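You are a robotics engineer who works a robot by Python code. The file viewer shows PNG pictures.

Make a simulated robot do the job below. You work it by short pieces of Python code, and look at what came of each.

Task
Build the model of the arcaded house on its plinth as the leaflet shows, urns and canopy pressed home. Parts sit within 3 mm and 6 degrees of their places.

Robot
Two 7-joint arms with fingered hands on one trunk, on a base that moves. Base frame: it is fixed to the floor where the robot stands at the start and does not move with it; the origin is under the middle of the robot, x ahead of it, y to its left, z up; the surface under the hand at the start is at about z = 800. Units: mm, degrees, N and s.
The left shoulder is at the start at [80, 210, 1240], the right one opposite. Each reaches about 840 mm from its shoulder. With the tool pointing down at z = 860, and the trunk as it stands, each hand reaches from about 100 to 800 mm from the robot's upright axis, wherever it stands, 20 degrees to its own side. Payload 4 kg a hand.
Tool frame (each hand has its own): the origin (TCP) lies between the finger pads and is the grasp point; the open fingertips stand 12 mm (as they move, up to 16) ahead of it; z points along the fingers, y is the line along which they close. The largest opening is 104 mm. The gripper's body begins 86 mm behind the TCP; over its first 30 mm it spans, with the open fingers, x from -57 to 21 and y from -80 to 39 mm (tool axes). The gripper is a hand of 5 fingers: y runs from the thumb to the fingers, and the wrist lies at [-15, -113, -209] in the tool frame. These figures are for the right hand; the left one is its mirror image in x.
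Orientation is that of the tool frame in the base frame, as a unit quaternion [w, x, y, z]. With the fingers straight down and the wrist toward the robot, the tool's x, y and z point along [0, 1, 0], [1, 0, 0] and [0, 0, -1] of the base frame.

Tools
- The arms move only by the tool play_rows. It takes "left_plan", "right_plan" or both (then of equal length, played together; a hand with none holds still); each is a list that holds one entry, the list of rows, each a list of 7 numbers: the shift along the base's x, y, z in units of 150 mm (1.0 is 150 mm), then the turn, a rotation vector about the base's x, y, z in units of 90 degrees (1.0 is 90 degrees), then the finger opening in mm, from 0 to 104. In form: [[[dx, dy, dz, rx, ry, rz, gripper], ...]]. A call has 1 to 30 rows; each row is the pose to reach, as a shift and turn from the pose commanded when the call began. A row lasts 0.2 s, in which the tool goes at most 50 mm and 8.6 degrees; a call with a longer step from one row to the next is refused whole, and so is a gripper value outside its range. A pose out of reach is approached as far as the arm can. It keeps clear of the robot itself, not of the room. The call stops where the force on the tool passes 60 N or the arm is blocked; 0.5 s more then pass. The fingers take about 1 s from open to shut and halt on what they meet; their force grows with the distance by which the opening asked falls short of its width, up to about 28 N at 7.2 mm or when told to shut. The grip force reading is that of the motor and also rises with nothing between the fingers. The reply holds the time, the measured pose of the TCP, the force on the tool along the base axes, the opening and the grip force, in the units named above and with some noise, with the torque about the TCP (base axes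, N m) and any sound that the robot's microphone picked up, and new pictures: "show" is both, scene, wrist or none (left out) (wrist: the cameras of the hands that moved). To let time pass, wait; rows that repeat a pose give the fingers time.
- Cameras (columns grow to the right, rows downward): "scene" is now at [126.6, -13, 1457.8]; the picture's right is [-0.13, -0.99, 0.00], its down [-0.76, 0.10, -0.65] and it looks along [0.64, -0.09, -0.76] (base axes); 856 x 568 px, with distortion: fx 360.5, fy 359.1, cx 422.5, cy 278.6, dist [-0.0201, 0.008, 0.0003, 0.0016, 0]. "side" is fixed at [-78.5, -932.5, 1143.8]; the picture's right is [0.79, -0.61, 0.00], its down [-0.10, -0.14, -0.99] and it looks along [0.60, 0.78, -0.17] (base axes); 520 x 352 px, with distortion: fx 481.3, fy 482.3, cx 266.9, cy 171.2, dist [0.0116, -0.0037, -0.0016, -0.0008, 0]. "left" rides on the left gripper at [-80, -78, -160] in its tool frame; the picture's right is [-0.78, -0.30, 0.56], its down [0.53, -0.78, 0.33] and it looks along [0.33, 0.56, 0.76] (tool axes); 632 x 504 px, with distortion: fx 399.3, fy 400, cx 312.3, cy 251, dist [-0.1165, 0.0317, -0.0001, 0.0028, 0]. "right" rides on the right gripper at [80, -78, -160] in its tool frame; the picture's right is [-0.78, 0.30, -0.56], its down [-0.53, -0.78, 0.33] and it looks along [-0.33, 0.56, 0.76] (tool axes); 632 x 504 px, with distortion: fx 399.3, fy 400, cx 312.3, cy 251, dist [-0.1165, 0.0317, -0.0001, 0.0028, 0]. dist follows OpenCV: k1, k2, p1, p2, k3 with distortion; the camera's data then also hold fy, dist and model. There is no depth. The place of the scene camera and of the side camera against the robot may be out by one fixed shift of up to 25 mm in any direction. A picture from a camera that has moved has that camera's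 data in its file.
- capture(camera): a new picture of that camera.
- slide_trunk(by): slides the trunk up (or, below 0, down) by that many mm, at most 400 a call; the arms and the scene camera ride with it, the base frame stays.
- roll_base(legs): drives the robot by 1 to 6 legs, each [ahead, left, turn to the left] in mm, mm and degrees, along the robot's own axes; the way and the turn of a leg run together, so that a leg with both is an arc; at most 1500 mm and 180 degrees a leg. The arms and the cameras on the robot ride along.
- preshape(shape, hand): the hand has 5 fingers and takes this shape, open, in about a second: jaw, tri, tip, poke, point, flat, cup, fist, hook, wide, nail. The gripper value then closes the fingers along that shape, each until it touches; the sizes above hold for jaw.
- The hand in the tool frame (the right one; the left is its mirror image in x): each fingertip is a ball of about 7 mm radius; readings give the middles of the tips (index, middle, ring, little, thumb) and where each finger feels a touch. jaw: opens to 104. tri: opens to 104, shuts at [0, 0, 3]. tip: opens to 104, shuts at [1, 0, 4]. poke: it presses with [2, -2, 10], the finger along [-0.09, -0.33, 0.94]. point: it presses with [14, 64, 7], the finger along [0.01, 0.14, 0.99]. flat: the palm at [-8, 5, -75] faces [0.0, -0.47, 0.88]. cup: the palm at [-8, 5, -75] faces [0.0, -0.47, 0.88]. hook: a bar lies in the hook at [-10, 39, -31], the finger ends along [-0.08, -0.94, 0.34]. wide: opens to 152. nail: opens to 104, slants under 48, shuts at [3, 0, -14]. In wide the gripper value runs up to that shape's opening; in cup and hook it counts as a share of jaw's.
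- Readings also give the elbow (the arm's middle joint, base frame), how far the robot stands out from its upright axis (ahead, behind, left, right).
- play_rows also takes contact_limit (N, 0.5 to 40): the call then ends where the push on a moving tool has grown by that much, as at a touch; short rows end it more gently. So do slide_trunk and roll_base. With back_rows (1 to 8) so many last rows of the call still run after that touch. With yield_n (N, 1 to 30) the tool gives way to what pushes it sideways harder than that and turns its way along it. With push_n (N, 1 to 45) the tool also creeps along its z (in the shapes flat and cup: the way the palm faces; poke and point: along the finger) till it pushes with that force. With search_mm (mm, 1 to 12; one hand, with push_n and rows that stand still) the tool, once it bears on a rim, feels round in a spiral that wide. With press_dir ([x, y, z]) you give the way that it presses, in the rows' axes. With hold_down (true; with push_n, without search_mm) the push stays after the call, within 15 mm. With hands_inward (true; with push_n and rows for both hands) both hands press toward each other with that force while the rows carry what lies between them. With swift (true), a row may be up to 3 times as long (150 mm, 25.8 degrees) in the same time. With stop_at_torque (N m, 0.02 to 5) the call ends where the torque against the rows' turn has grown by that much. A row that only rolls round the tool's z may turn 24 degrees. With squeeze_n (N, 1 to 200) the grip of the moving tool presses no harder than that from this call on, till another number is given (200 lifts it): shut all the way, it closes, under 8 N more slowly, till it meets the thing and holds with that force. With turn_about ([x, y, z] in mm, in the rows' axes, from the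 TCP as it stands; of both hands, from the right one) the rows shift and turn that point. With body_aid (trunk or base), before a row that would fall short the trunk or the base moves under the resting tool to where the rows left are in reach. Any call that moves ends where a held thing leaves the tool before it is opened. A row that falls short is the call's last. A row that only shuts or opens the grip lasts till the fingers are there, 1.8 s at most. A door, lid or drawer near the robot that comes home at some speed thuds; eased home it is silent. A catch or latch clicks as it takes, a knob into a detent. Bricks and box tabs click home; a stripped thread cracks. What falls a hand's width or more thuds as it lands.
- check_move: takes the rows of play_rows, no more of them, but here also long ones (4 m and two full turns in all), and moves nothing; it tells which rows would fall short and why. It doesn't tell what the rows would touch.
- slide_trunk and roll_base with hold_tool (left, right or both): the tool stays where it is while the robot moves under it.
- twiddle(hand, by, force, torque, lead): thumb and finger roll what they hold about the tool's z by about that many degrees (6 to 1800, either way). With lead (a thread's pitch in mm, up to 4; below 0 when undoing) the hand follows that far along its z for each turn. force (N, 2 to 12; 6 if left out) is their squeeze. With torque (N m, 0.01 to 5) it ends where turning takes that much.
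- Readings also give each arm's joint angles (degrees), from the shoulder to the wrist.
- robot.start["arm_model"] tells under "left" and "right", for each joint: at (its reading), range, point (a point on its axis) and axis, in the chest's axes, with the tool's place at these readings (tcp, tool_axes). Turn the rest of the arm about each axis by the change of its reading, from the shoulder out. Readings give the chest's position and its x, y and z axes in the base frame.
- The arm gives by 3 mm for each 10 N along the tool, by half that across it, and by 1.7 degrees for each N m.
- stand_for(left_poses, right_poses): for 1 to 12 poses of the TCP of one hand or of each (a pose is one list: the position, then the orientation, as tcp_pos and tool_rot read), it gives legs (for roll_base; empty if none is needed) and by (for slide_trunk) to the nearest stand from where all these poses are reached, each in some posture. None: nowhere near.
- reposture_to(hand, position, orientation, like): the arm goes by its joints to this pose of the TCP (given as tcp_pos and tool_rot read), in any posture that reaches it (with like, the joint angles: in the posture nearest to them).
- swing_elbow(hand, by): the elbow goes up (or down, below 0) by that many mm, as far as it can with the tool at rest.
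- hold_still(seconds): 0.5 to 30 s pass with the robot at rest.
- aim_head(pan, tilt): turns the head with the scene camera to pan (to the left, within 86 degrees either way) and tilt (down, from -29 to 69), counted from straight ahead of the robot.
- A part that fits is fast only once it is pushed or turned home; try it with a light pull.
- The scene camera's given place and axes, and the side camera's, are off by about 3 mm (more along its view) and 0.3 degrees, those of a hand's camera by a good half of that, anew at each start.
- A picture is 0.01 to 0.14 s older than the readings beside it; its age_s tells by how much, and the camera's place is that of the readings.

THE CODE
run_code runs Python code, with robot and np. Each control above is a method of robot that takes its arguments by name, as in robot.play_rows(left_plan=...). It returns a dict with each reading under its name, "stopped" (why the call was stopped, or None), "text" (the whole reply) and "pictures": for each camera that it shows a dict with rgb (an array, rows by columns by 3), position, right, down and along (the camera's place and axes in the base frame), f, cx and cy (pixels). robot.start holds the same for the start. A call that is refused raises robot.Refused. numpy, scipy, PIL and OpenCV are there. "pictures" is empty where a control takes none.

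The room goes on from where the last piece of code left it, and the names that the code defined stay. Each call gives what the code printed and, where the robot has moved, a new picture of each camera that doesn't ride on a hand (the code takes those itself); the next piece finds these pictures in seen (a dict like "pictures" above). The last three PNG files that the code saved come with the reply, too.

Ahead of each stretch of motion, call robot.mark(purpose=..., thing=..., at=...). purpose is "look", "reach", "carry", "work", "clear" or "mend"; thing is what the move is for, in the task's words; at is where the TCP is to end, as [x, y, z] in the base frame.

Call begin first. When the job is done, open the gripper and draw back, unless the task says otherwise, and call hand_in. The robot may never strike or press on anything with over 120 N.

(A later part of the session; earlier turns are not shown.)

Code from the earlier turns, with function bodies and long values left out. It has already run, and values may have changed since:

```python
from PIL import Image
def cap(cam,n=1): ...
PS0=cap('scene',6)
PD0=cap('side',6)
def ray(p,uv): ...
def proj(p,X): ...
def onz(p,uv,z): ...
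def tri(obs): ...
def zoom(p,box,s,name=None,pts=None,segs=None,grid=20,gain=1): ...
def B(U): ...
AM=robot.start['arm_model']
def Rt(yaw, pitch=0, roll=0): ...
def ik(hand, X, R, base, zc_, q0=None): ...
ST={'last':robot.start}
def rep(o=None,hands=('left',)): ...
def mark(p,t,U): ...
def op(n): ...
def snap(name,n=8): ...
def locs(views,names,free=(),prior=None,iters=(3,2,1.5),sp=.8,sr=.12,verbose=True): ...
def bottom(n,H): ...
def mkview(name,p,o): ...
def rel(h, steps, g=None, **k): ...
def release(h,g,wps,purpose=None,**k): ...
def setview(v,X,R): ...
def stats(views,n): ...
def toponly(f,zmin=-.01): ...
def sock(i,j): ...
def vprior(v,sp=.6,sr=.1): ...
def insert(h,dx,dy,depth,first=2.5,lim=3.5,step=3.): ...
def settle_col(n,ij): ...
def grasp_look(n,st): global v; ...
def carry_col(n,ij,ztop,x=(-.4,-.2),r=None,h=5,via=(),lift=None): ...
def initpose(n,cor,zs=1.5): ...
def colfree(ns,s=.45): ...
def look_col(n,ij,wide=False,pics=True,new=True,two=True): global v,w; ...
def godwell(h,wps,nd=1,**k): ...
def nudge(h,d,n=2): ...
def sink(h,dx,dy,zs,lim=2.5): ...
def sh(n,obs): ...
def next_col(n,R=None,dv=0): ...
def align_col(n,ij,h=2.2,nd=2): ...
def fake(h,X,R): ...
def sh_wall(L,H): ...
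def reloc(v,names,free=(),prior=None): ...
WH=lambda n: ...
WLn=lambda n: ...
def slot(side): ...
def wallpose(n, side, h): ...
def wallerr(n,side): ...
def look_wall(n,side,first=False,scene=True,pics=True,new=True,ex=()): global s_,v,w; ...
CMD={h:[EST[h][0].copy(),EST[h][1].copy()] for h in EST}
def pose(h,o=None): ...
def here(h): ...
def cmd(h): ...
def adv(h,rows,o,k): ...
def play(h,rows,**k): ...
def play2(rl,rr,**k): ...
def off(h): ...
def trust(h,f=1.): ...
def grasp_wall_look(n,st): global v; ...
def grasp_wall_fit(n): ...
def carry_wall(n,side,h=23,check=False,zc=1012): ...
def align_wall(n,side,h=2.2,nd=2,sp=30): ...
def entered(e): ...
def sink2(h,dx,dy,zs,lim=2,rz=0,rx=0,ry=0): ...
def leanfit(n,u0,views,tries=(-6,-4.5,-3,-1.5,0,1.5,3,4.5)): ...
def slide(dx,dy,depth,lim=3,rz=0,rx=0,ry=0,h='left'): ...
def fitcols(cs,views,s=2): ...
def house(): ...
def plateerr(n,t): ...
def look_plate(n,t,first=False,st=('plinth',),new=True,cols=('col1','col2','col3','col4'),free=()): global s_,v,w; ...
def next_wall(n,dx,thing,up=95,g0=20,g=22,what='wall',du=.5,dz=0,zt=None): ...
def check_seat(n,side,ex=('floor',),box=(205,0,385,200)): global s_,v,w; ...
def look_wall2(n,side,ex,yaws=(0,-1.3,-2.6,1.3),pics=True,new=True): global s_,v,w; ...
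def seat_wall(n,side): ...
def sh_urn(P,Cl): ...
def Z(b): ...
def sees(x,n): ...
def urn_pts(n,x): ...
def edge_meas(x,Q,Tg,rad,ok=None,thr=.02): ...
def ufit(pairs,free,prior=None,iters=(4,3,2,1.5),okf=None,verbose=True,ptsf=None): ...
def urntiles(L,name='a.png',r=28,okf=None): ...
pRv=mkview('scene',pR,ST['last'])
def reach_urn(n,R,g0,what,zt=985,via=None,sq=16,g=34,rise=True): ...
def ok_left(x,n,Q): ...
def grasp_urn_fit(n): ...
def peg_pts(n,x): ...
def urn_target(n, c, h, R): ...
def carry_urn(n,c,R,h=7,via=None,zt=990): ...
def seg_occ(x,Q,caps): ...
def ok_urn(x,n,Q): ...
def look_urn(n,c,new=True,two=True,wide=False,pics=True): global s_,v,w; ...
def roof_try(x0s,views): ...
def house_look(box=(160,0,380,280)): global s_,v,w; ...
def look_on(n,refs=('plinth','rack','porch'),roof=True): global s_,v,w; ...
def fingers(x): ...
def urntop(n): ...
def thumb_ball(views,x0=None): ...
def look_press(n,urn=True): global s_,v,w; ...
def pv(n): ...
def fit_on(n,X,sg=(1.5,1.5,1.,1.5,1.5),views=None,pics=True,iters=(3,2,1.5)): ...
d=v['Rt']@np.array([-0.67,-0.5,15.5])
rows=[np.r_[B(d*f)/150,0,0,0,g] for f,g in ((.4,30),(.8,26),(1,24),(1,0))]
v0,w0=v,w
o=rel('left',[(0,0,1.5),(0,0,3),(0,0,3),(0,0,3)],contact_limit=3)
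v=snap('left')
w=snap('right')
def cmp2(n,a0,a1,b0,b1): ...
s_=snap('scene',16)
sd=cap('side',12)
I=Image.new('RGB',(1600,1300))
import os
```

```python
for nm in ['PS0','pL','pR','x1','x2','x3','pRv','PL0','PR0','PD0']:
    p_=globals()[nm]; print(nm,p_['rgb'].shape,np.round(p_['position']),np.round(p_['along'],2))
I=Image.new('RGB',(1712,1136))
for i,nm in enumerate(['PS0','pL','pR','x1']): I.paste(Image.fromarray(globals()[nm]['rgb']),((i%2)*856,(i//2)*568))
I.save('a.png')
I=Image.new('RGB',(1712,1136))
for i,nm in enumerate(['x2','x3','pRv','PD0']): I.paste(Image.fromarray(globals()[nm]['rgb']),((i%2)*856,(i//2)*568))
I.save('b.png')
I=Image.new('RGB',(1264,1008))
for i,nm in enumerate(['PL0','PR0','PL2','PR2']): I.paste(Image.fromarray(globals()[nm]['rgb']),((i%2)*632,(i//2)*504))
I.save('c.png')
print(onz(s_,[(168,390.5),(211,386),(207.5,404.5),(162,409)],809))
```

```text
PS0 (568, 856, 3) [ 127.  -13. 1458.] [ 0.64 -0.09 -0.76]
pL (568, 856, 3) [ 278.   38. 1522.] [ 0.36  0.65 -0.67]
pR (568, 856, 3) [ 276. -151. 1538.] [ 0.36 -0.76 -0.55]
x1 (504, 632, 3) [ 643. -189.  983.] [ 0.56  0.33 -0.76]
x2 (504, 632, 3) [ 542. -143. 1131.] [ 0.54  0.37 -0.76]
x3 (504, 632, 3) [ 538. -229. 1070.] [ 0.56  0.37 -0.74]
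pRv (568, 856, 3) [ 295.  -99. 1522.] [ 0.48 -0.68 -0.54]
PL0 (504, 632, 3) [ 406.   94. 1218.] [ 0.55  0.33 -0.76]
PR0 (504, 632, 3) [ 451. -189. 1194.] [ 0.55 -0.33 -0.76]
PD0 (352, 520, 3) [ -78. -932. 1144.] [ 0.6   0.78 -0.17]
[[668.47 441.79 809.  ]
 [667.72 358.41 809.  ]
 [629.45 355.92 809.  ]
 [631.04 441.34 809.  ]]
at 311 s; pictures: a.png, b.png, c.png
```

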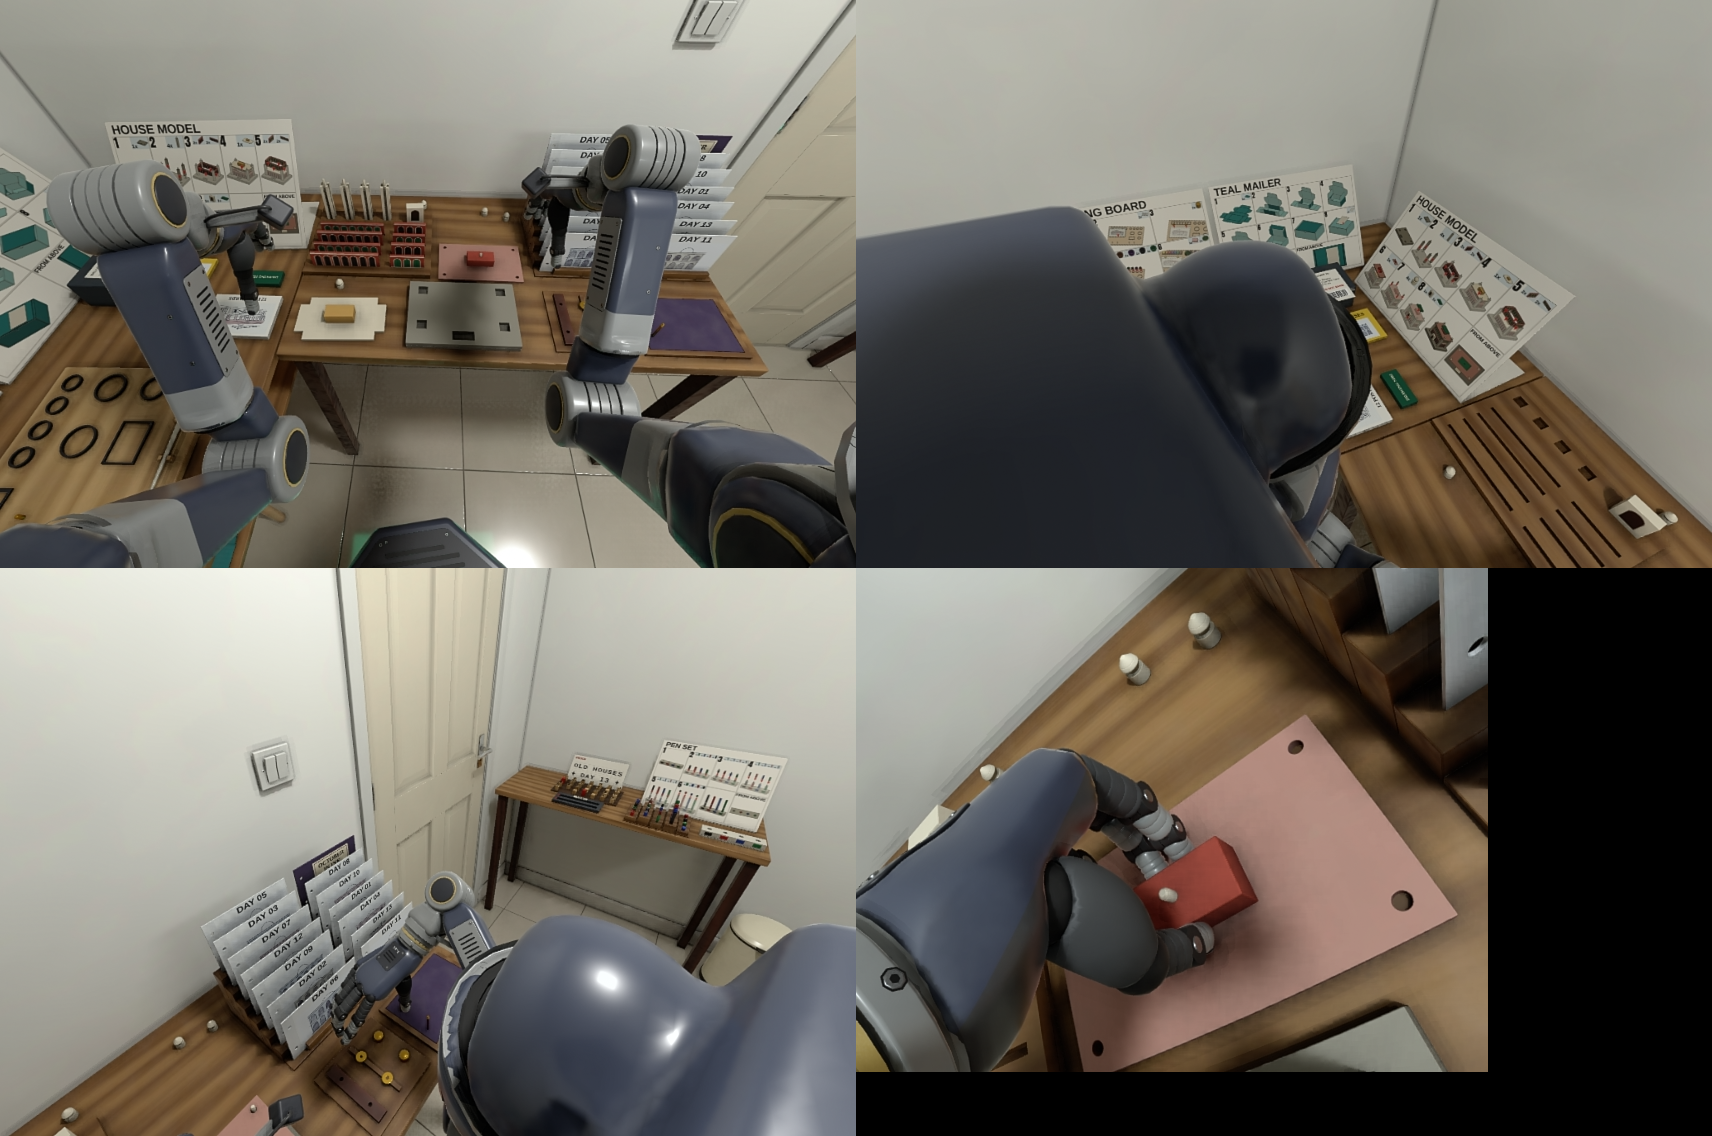

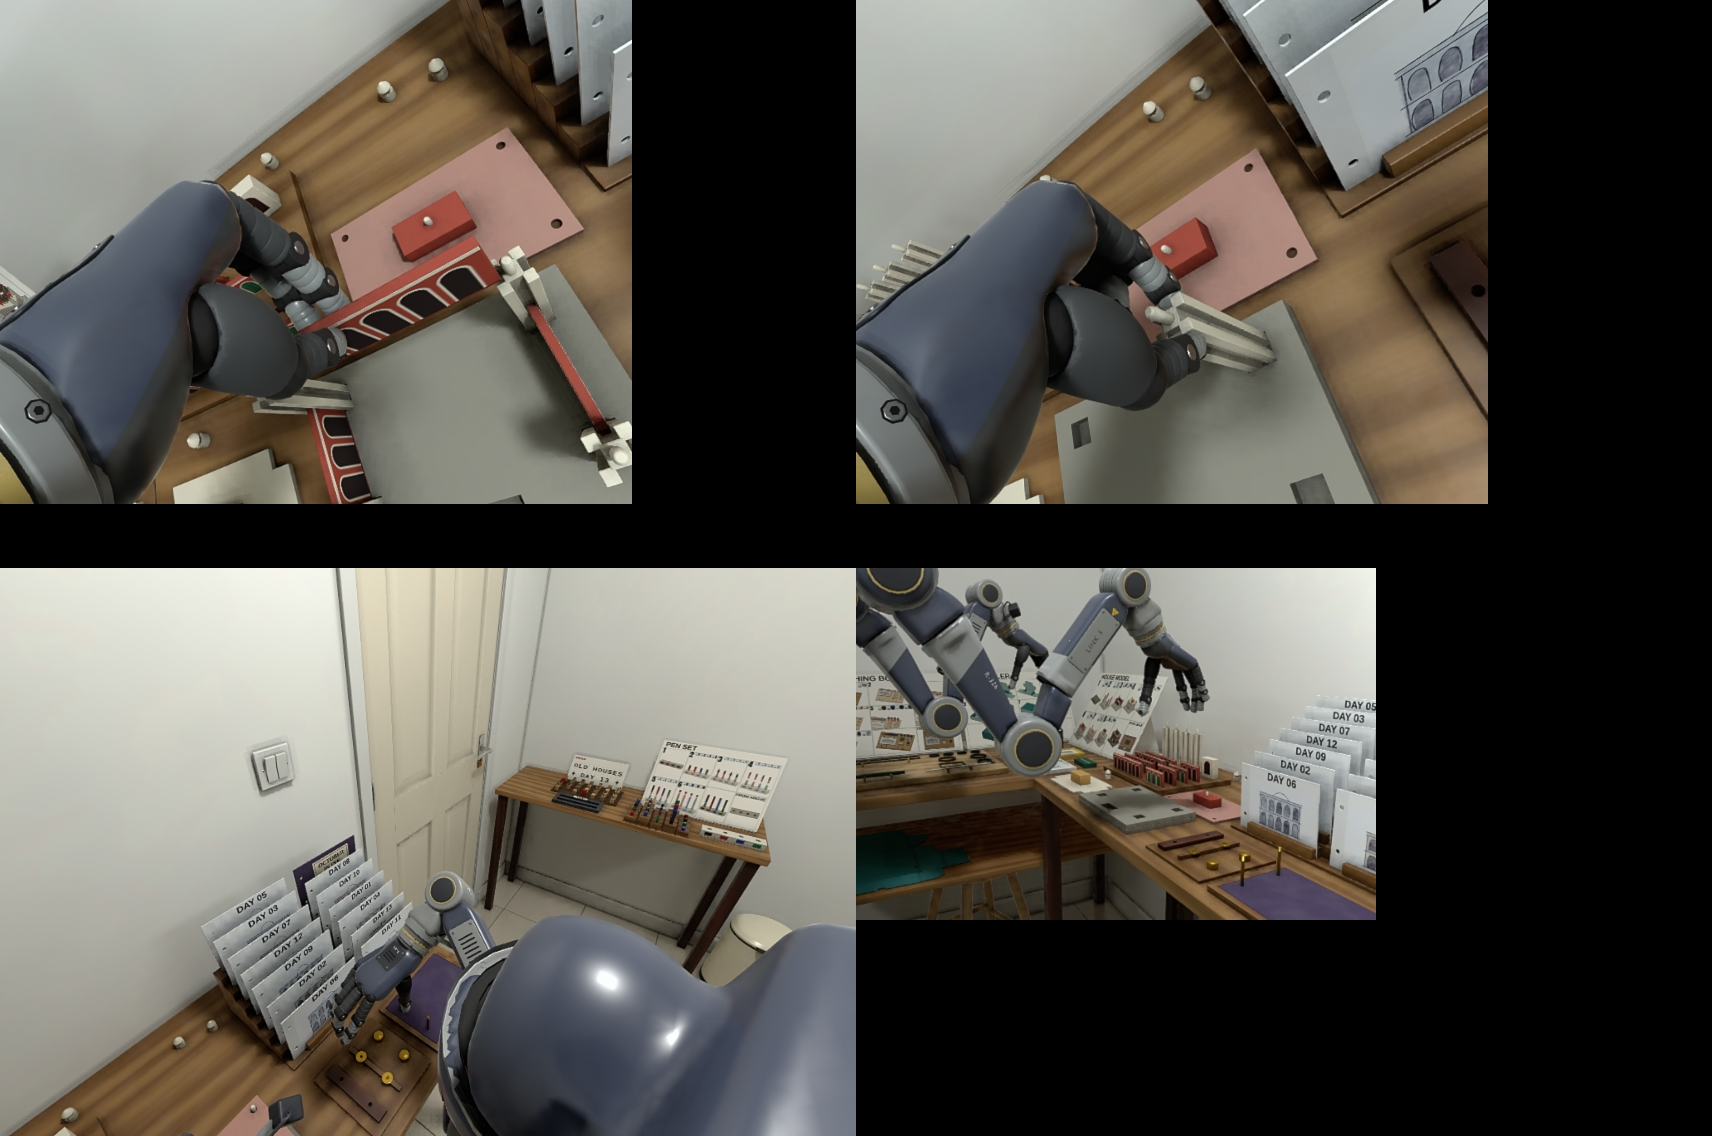

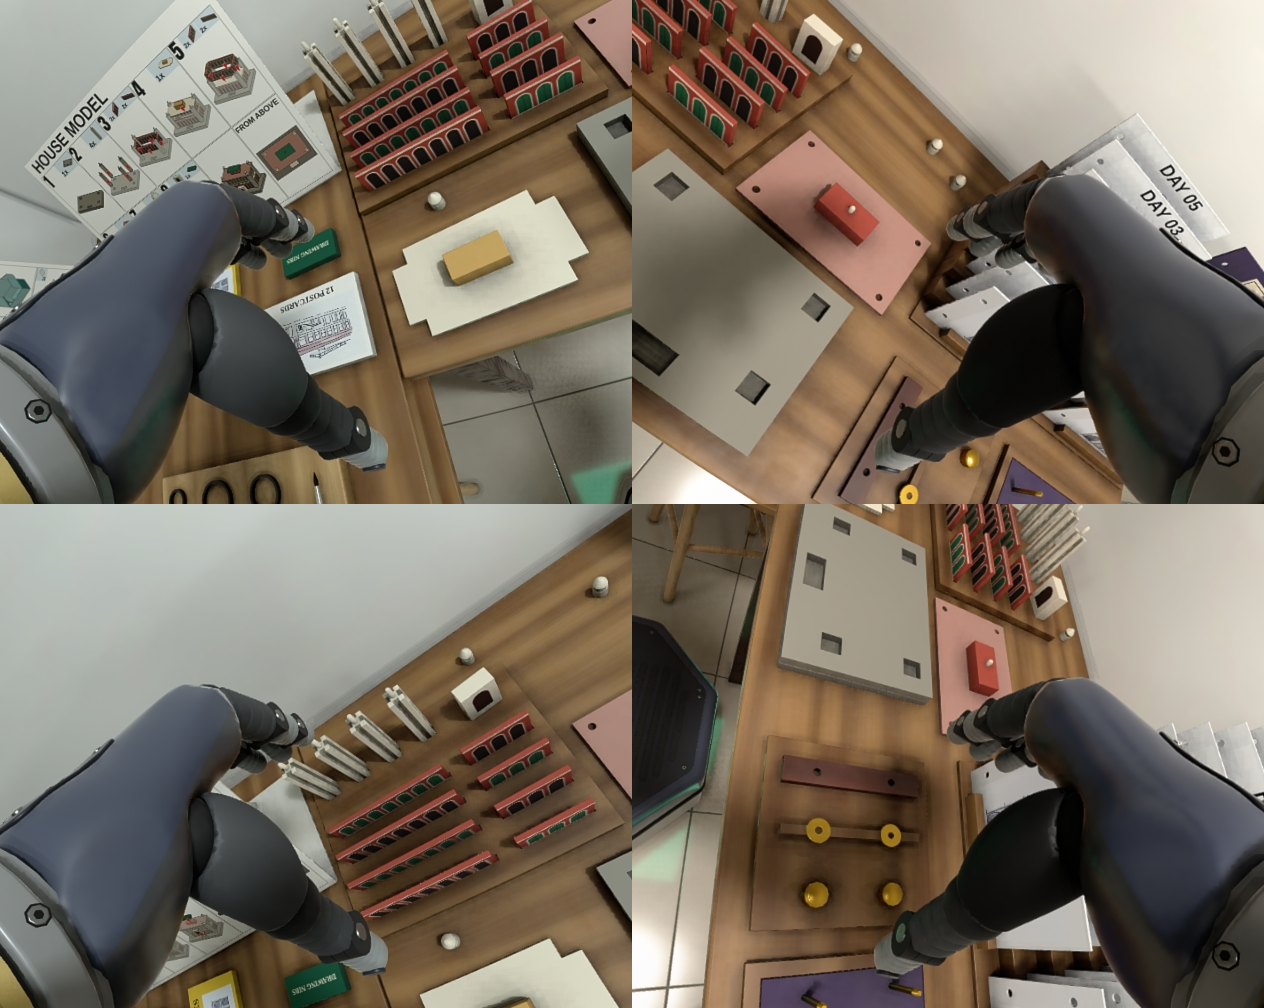

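```python
zoom(PD0,(0,90,200,250),8,'a.png',gain=1.3)
zoom(PS0,(0,330,220,568),6,'b.png',gain=1.3)
zoom(PD0,(0,230,260,352),6,'c.png',gain=1.6)
```

```text
at 311 s; pictures: a.png, b.png, c.png
```

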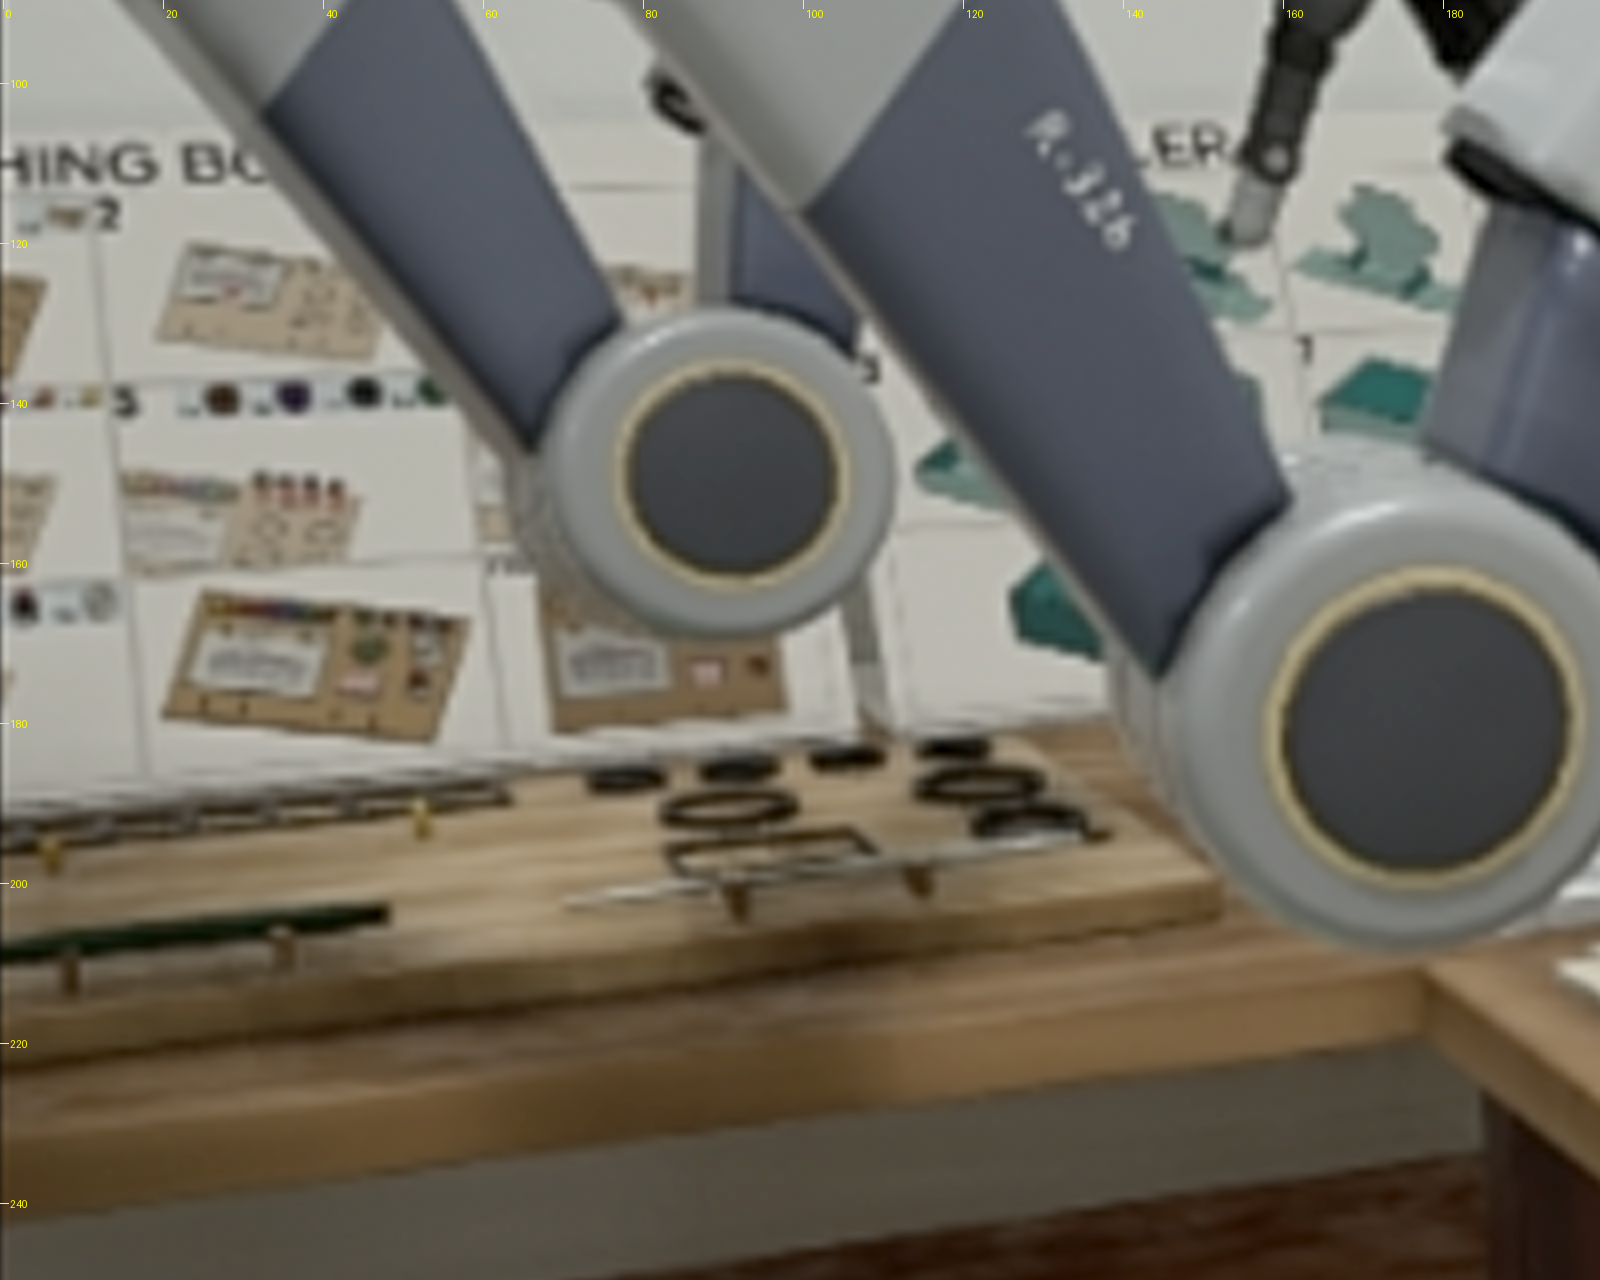

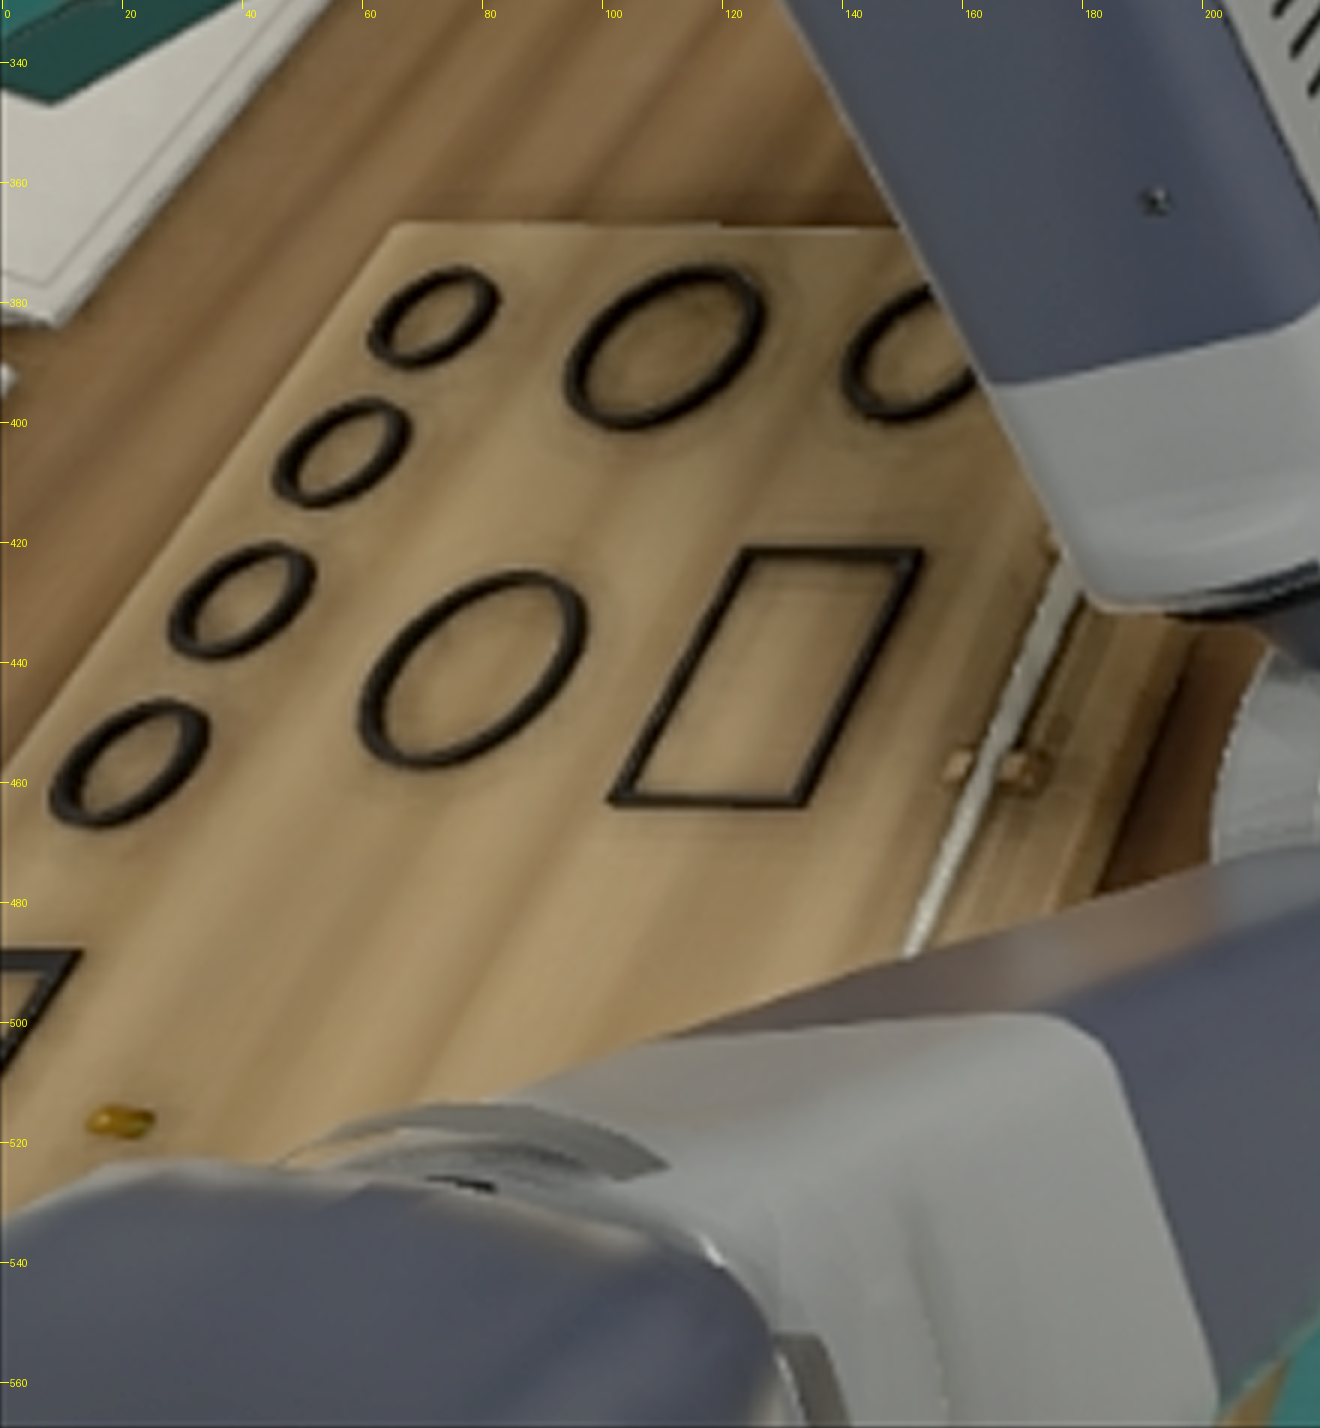

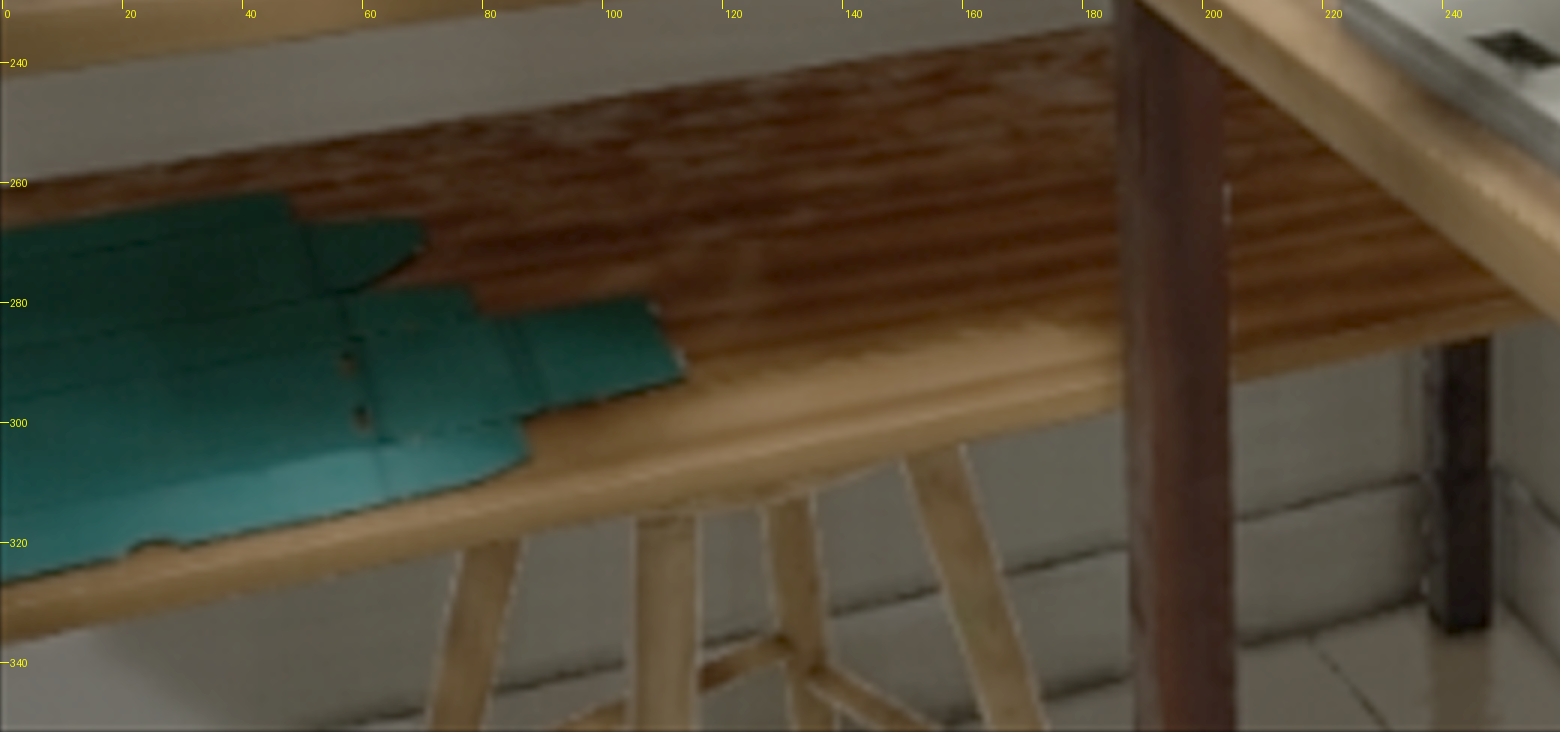

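```python
I=Image.new('RGB',(1600,800)); I.paste(zoom(s_,(600,20,700,120),8),(0,0)); I.paste(zoom(pRv,(225,150,325,250),8),(800,0)); I.save('a.png')
zoom(v,(100,150,420,470),4,'b.png',gain=1.5)
print([k for k in v.keys()])
```

```text
['position', 'right', 'down', 'along', 'f', 'cx', 'cy', 'fy', 'dist', 'model', 'age_s', 'rgb', 'name', 'o', 'C0', 'R0', 'd', 'lin', 'tcp', 'Rt', 'id', 'raw', 'present', 'mask']
at 311 s; pictures: a.png, b.png
```

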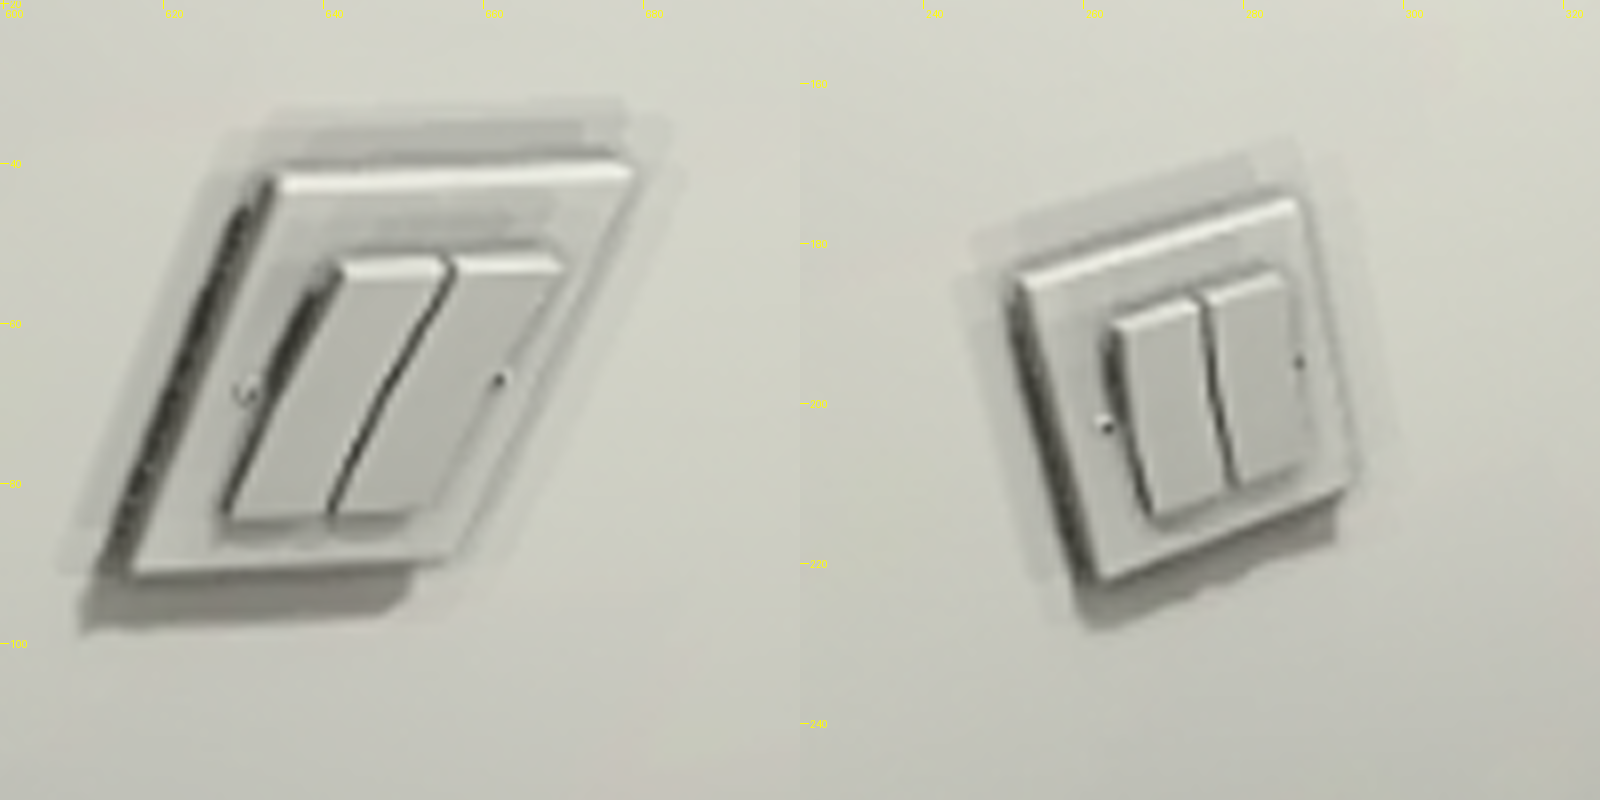

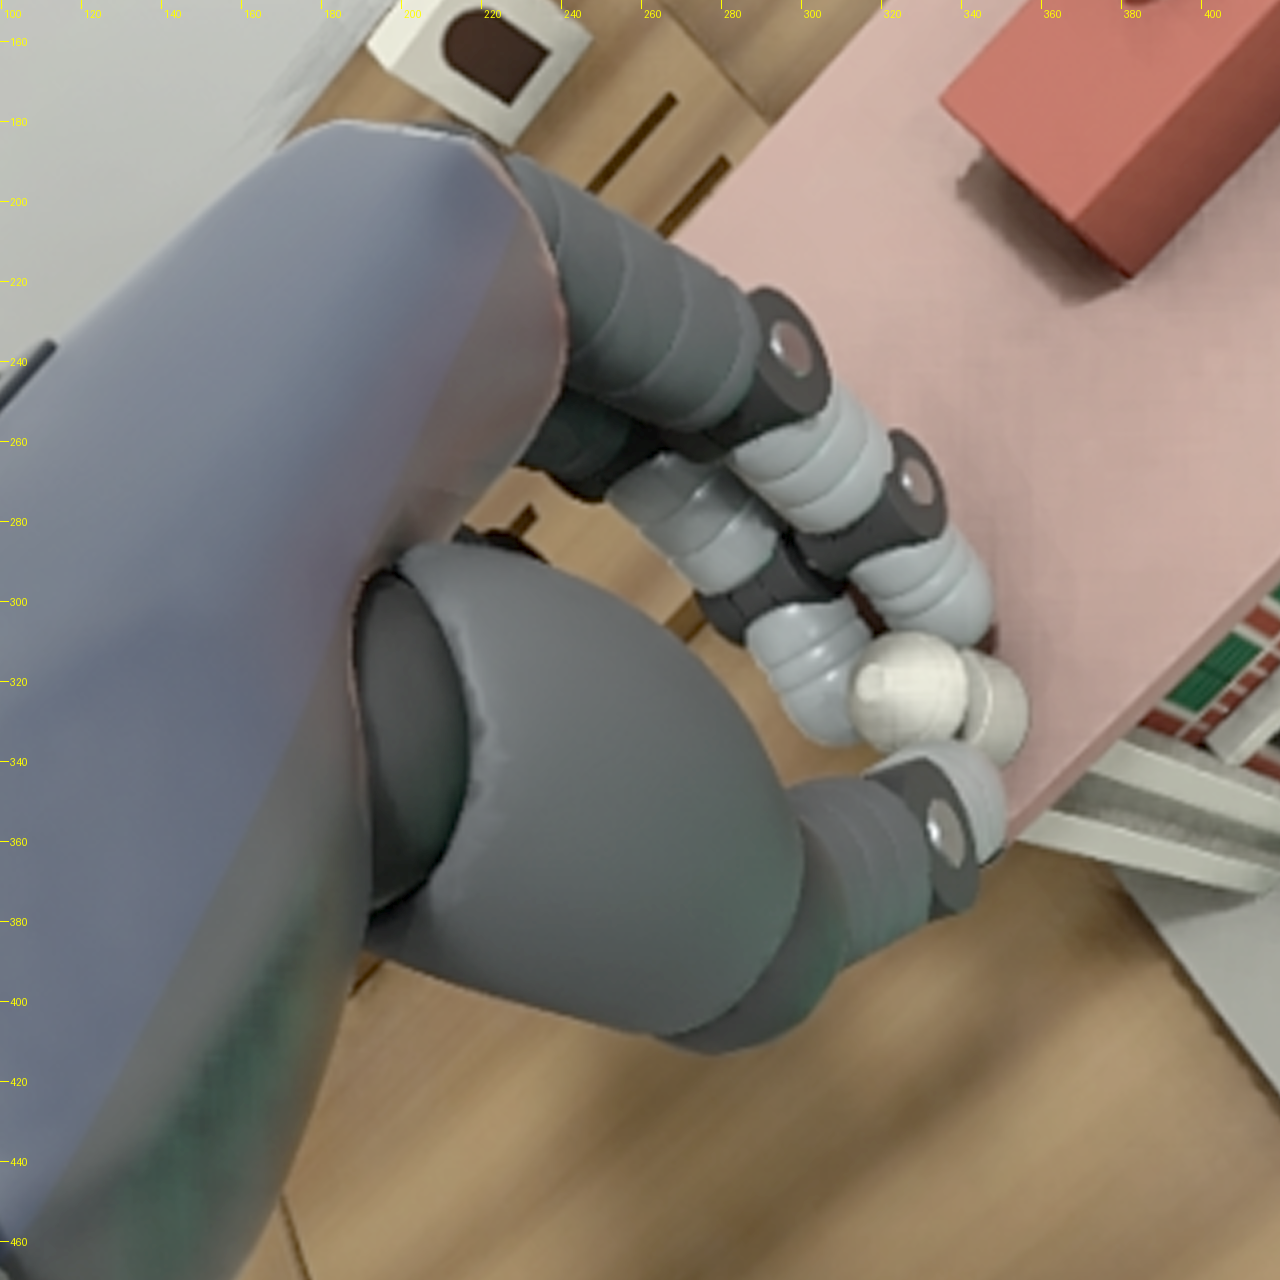

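```python
zoom(PS0,(660,0,740,60),10,'a.png')
def ontool(p,uv,x):
    d=ray(p,uv)@p['Rt']; C=p['Rt'].T@(p['position']-p['tcp']); t=(x-C[0])/d[:,0]; return C+d*t[:,None]
print('index joints',ontool(v,[(298,237),(329,270)],-18))
print('index back',ontool(v,[(228,188),(280,220),(292,222)],-12))
print('thumb',ontool(v,[(336,357)],-8),ontool(v,[(280,412),(240,403),(195,388),(310,393)],3))
for a,b in (((630.5,68.5),(262.7,202.5)),((662,67),(287,194.7)),((616,91.3),(262.5,222)),((641,84),(278.5,210.5))):
    print(tri([(s_,a),(pRv,b)]))
print(s_['position'],pRv['position'],PS0['position'],'d' in PS0,'tcp' in PS0, np.round(PS0['right'],3))
```

```text
index joints [[-18.    28.65 -30.26]
 [-18.    17.43 -10.46]]
index back [[-12.    43.25 -65.16]
 [-12.    43.8  -30.  ]
 [-12.    48.68 -18.14]]
thumb [[ -8.   -23.11 -14.44]] [[  3.   -43.13 -47.63]
 [  3.   -40.77 -66.67]
 [  3.   -37.29 -83.97]
 [  3.   -34.94 -25.01]]
(array([ 966.4 , -481.21, 1252.61]), [array([ 0. , -0.5]), array([0.2, 0.3])])
(array([ 957.67, -534.8 , 1255.6 ]), [array([ 0. , -0.2]), array([0.1, 0.1])])
(array([ 963.16, -468.35, 1214.91]), [array([-0. , -0.3]), array([0.2, 0.2])])
(array([ 949.95, -502.35, 1231.79]), [array([ 0. , -0.6]), array([0.3, 0.4])])
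[ 317.57  -22.45 1494.41] [ 295.13  -99.02 1522.04] [ 126.6  -13.  1457.8] False False [-0.13 -0.99  0.  ]
at 311 s; pictures: a.png
```

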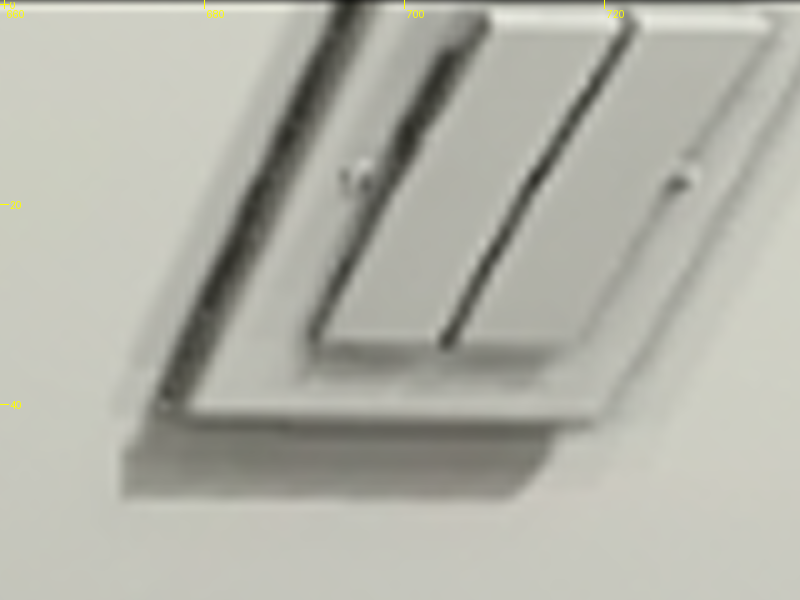

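```python
o=ST['last']; b0=np.array(o['robot x, y, heading']); cz=o['chest position'][2]; print(b0,cz, AM['left']['range'])
ql=np.array(o['left_joint angles']); qr=np.array(o['right_joint angles'])
cp=np.array(o['chest position'])
def tryb(du,dv,dz=0):
    d=B([du,dv,0]); b=(cp[0]+d[0],cp[1]+d[1],b0[2]); out=[]
    for nm,U,R in [('B',(930,35,815),Rt(-5,0,0)),('C',(905,-133,815),Rt(-20,0,0)),('D',(886,-191,815),Rt(-30,0,-6)),('c1',(616,25,944),Rt(-15,0,0)),('c1hi',(616,25,990),Rt(-15,0,0)),('c4',(616,-145,944),Rt(-30,0,0)),('c3',(526,-145,944),Rt(-30,0,0)),('c3hi',(526,-145,990),Rt(-30,0,0)),('porch',(855,55,858),Rt(0,0,0)),('slot',(502,-60,850),Rt(-30,0,0))]:
        q,e,m=ik('left',B(U),R,b,cz+dz,ql); out.append('%s e%.0f m%.0f el%.0f'%(nm,e,m,q[3]))
    q,e,m=ik('right',*CMD['right'],b,cz+dz,qr); out.append('R e%.0f m%.0f %s'%(e,m,np.round(q)))
    print(du,dv,dz,' | '.join(out))
for a in [(80,-60),(60,-60),(70,-80),(50,-100),(60,-60,-30)]: tryb(*a)
print(w['position'],w['along'])
```

```text
[196.3 -46.4  -9.2] 1290.7 [[-107.0, 107.0], [-66.0, 124.0], [-147.0, 147.0], [2.0, 147.0], [-164.0, 164.0], [-115.0, 115.0], [-172.0, 172.0]]
80 -60 0 B e0 m44 el46 | C e0 m31 el33 | D e0 m24 el26 | c1 e0 m17 el130 | c1hi e0 m12 el135 | c4 e0 m31 el111 | c3 e0 m26 el120 | c3hi e0 m15 el124 | porch e0 m54 el76 | slot e0 m28 el119 | R e36 m0 [ 107.   23.  -70.  108.   79. -115.  -76.]
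60 -60 0 B e0 m36 el38 | C e0 m21 el23 | D e0 m11 el13 | c1 e0 m20 el127 | c1hi e0 m15 el132 | c4 e0 m32 el109 | c3 e0 m27 el118 | c3hi e0 m16 el123 | porch e0 m55 el71 | slot e0 m29 el118 | R e19 m0 [ 107.   20.  -69.  108.   77. -115.  -78.]
70 -80 0 B e0 m41 el43 | C e0 m31 el33 | D e0 m24 el26 | c1 e0 m17 el130 | c1hi e0 m12 el135 | c4 e0 m31 el113 | c3 e0 m25 el122 | c3hi e0 m16 el127 | porch e0 m55 el74 | slot e0 m27 el120 | R e30 m0 [ 107.   19.  -71.  111.   75. -115.  -75.]
50 -100 0 B e0 m34 el36 | C e0 m25 el27 | D e0 m18 el20 | c1 e0 m20 el127 | c1hi e0 m15 el132 | c4 e0 m32 el113 | c3 e0 m23 el124 | c3hi e0 m18 el129 | porch e0 m56 el69 | slot e0 m26 el121 | R e16 m0 [ 107.   13.  -72.  113.   70. -115.  -75.]
60 -60 -30 B e0 m42 el44 | C e0 m30 el32 | D e0 m22 el24 | c1 e0 m16 el131 | c1hi e0 m13 el134 | c4 e0 m25 el112 | c3 e0 m20 el121 | c3hi e0 m9 el125 | porch e0 m50 el75 | slot e0 m24 el123 | R e11 m0 [ 107.   24.  -68.  112.   83. -115.  -72.]
[ 435.06 -418.27 1099.5 ] [ 0.54  0.58 -0.61]
at 311 s; pictures: none, as the robot has not moved
```

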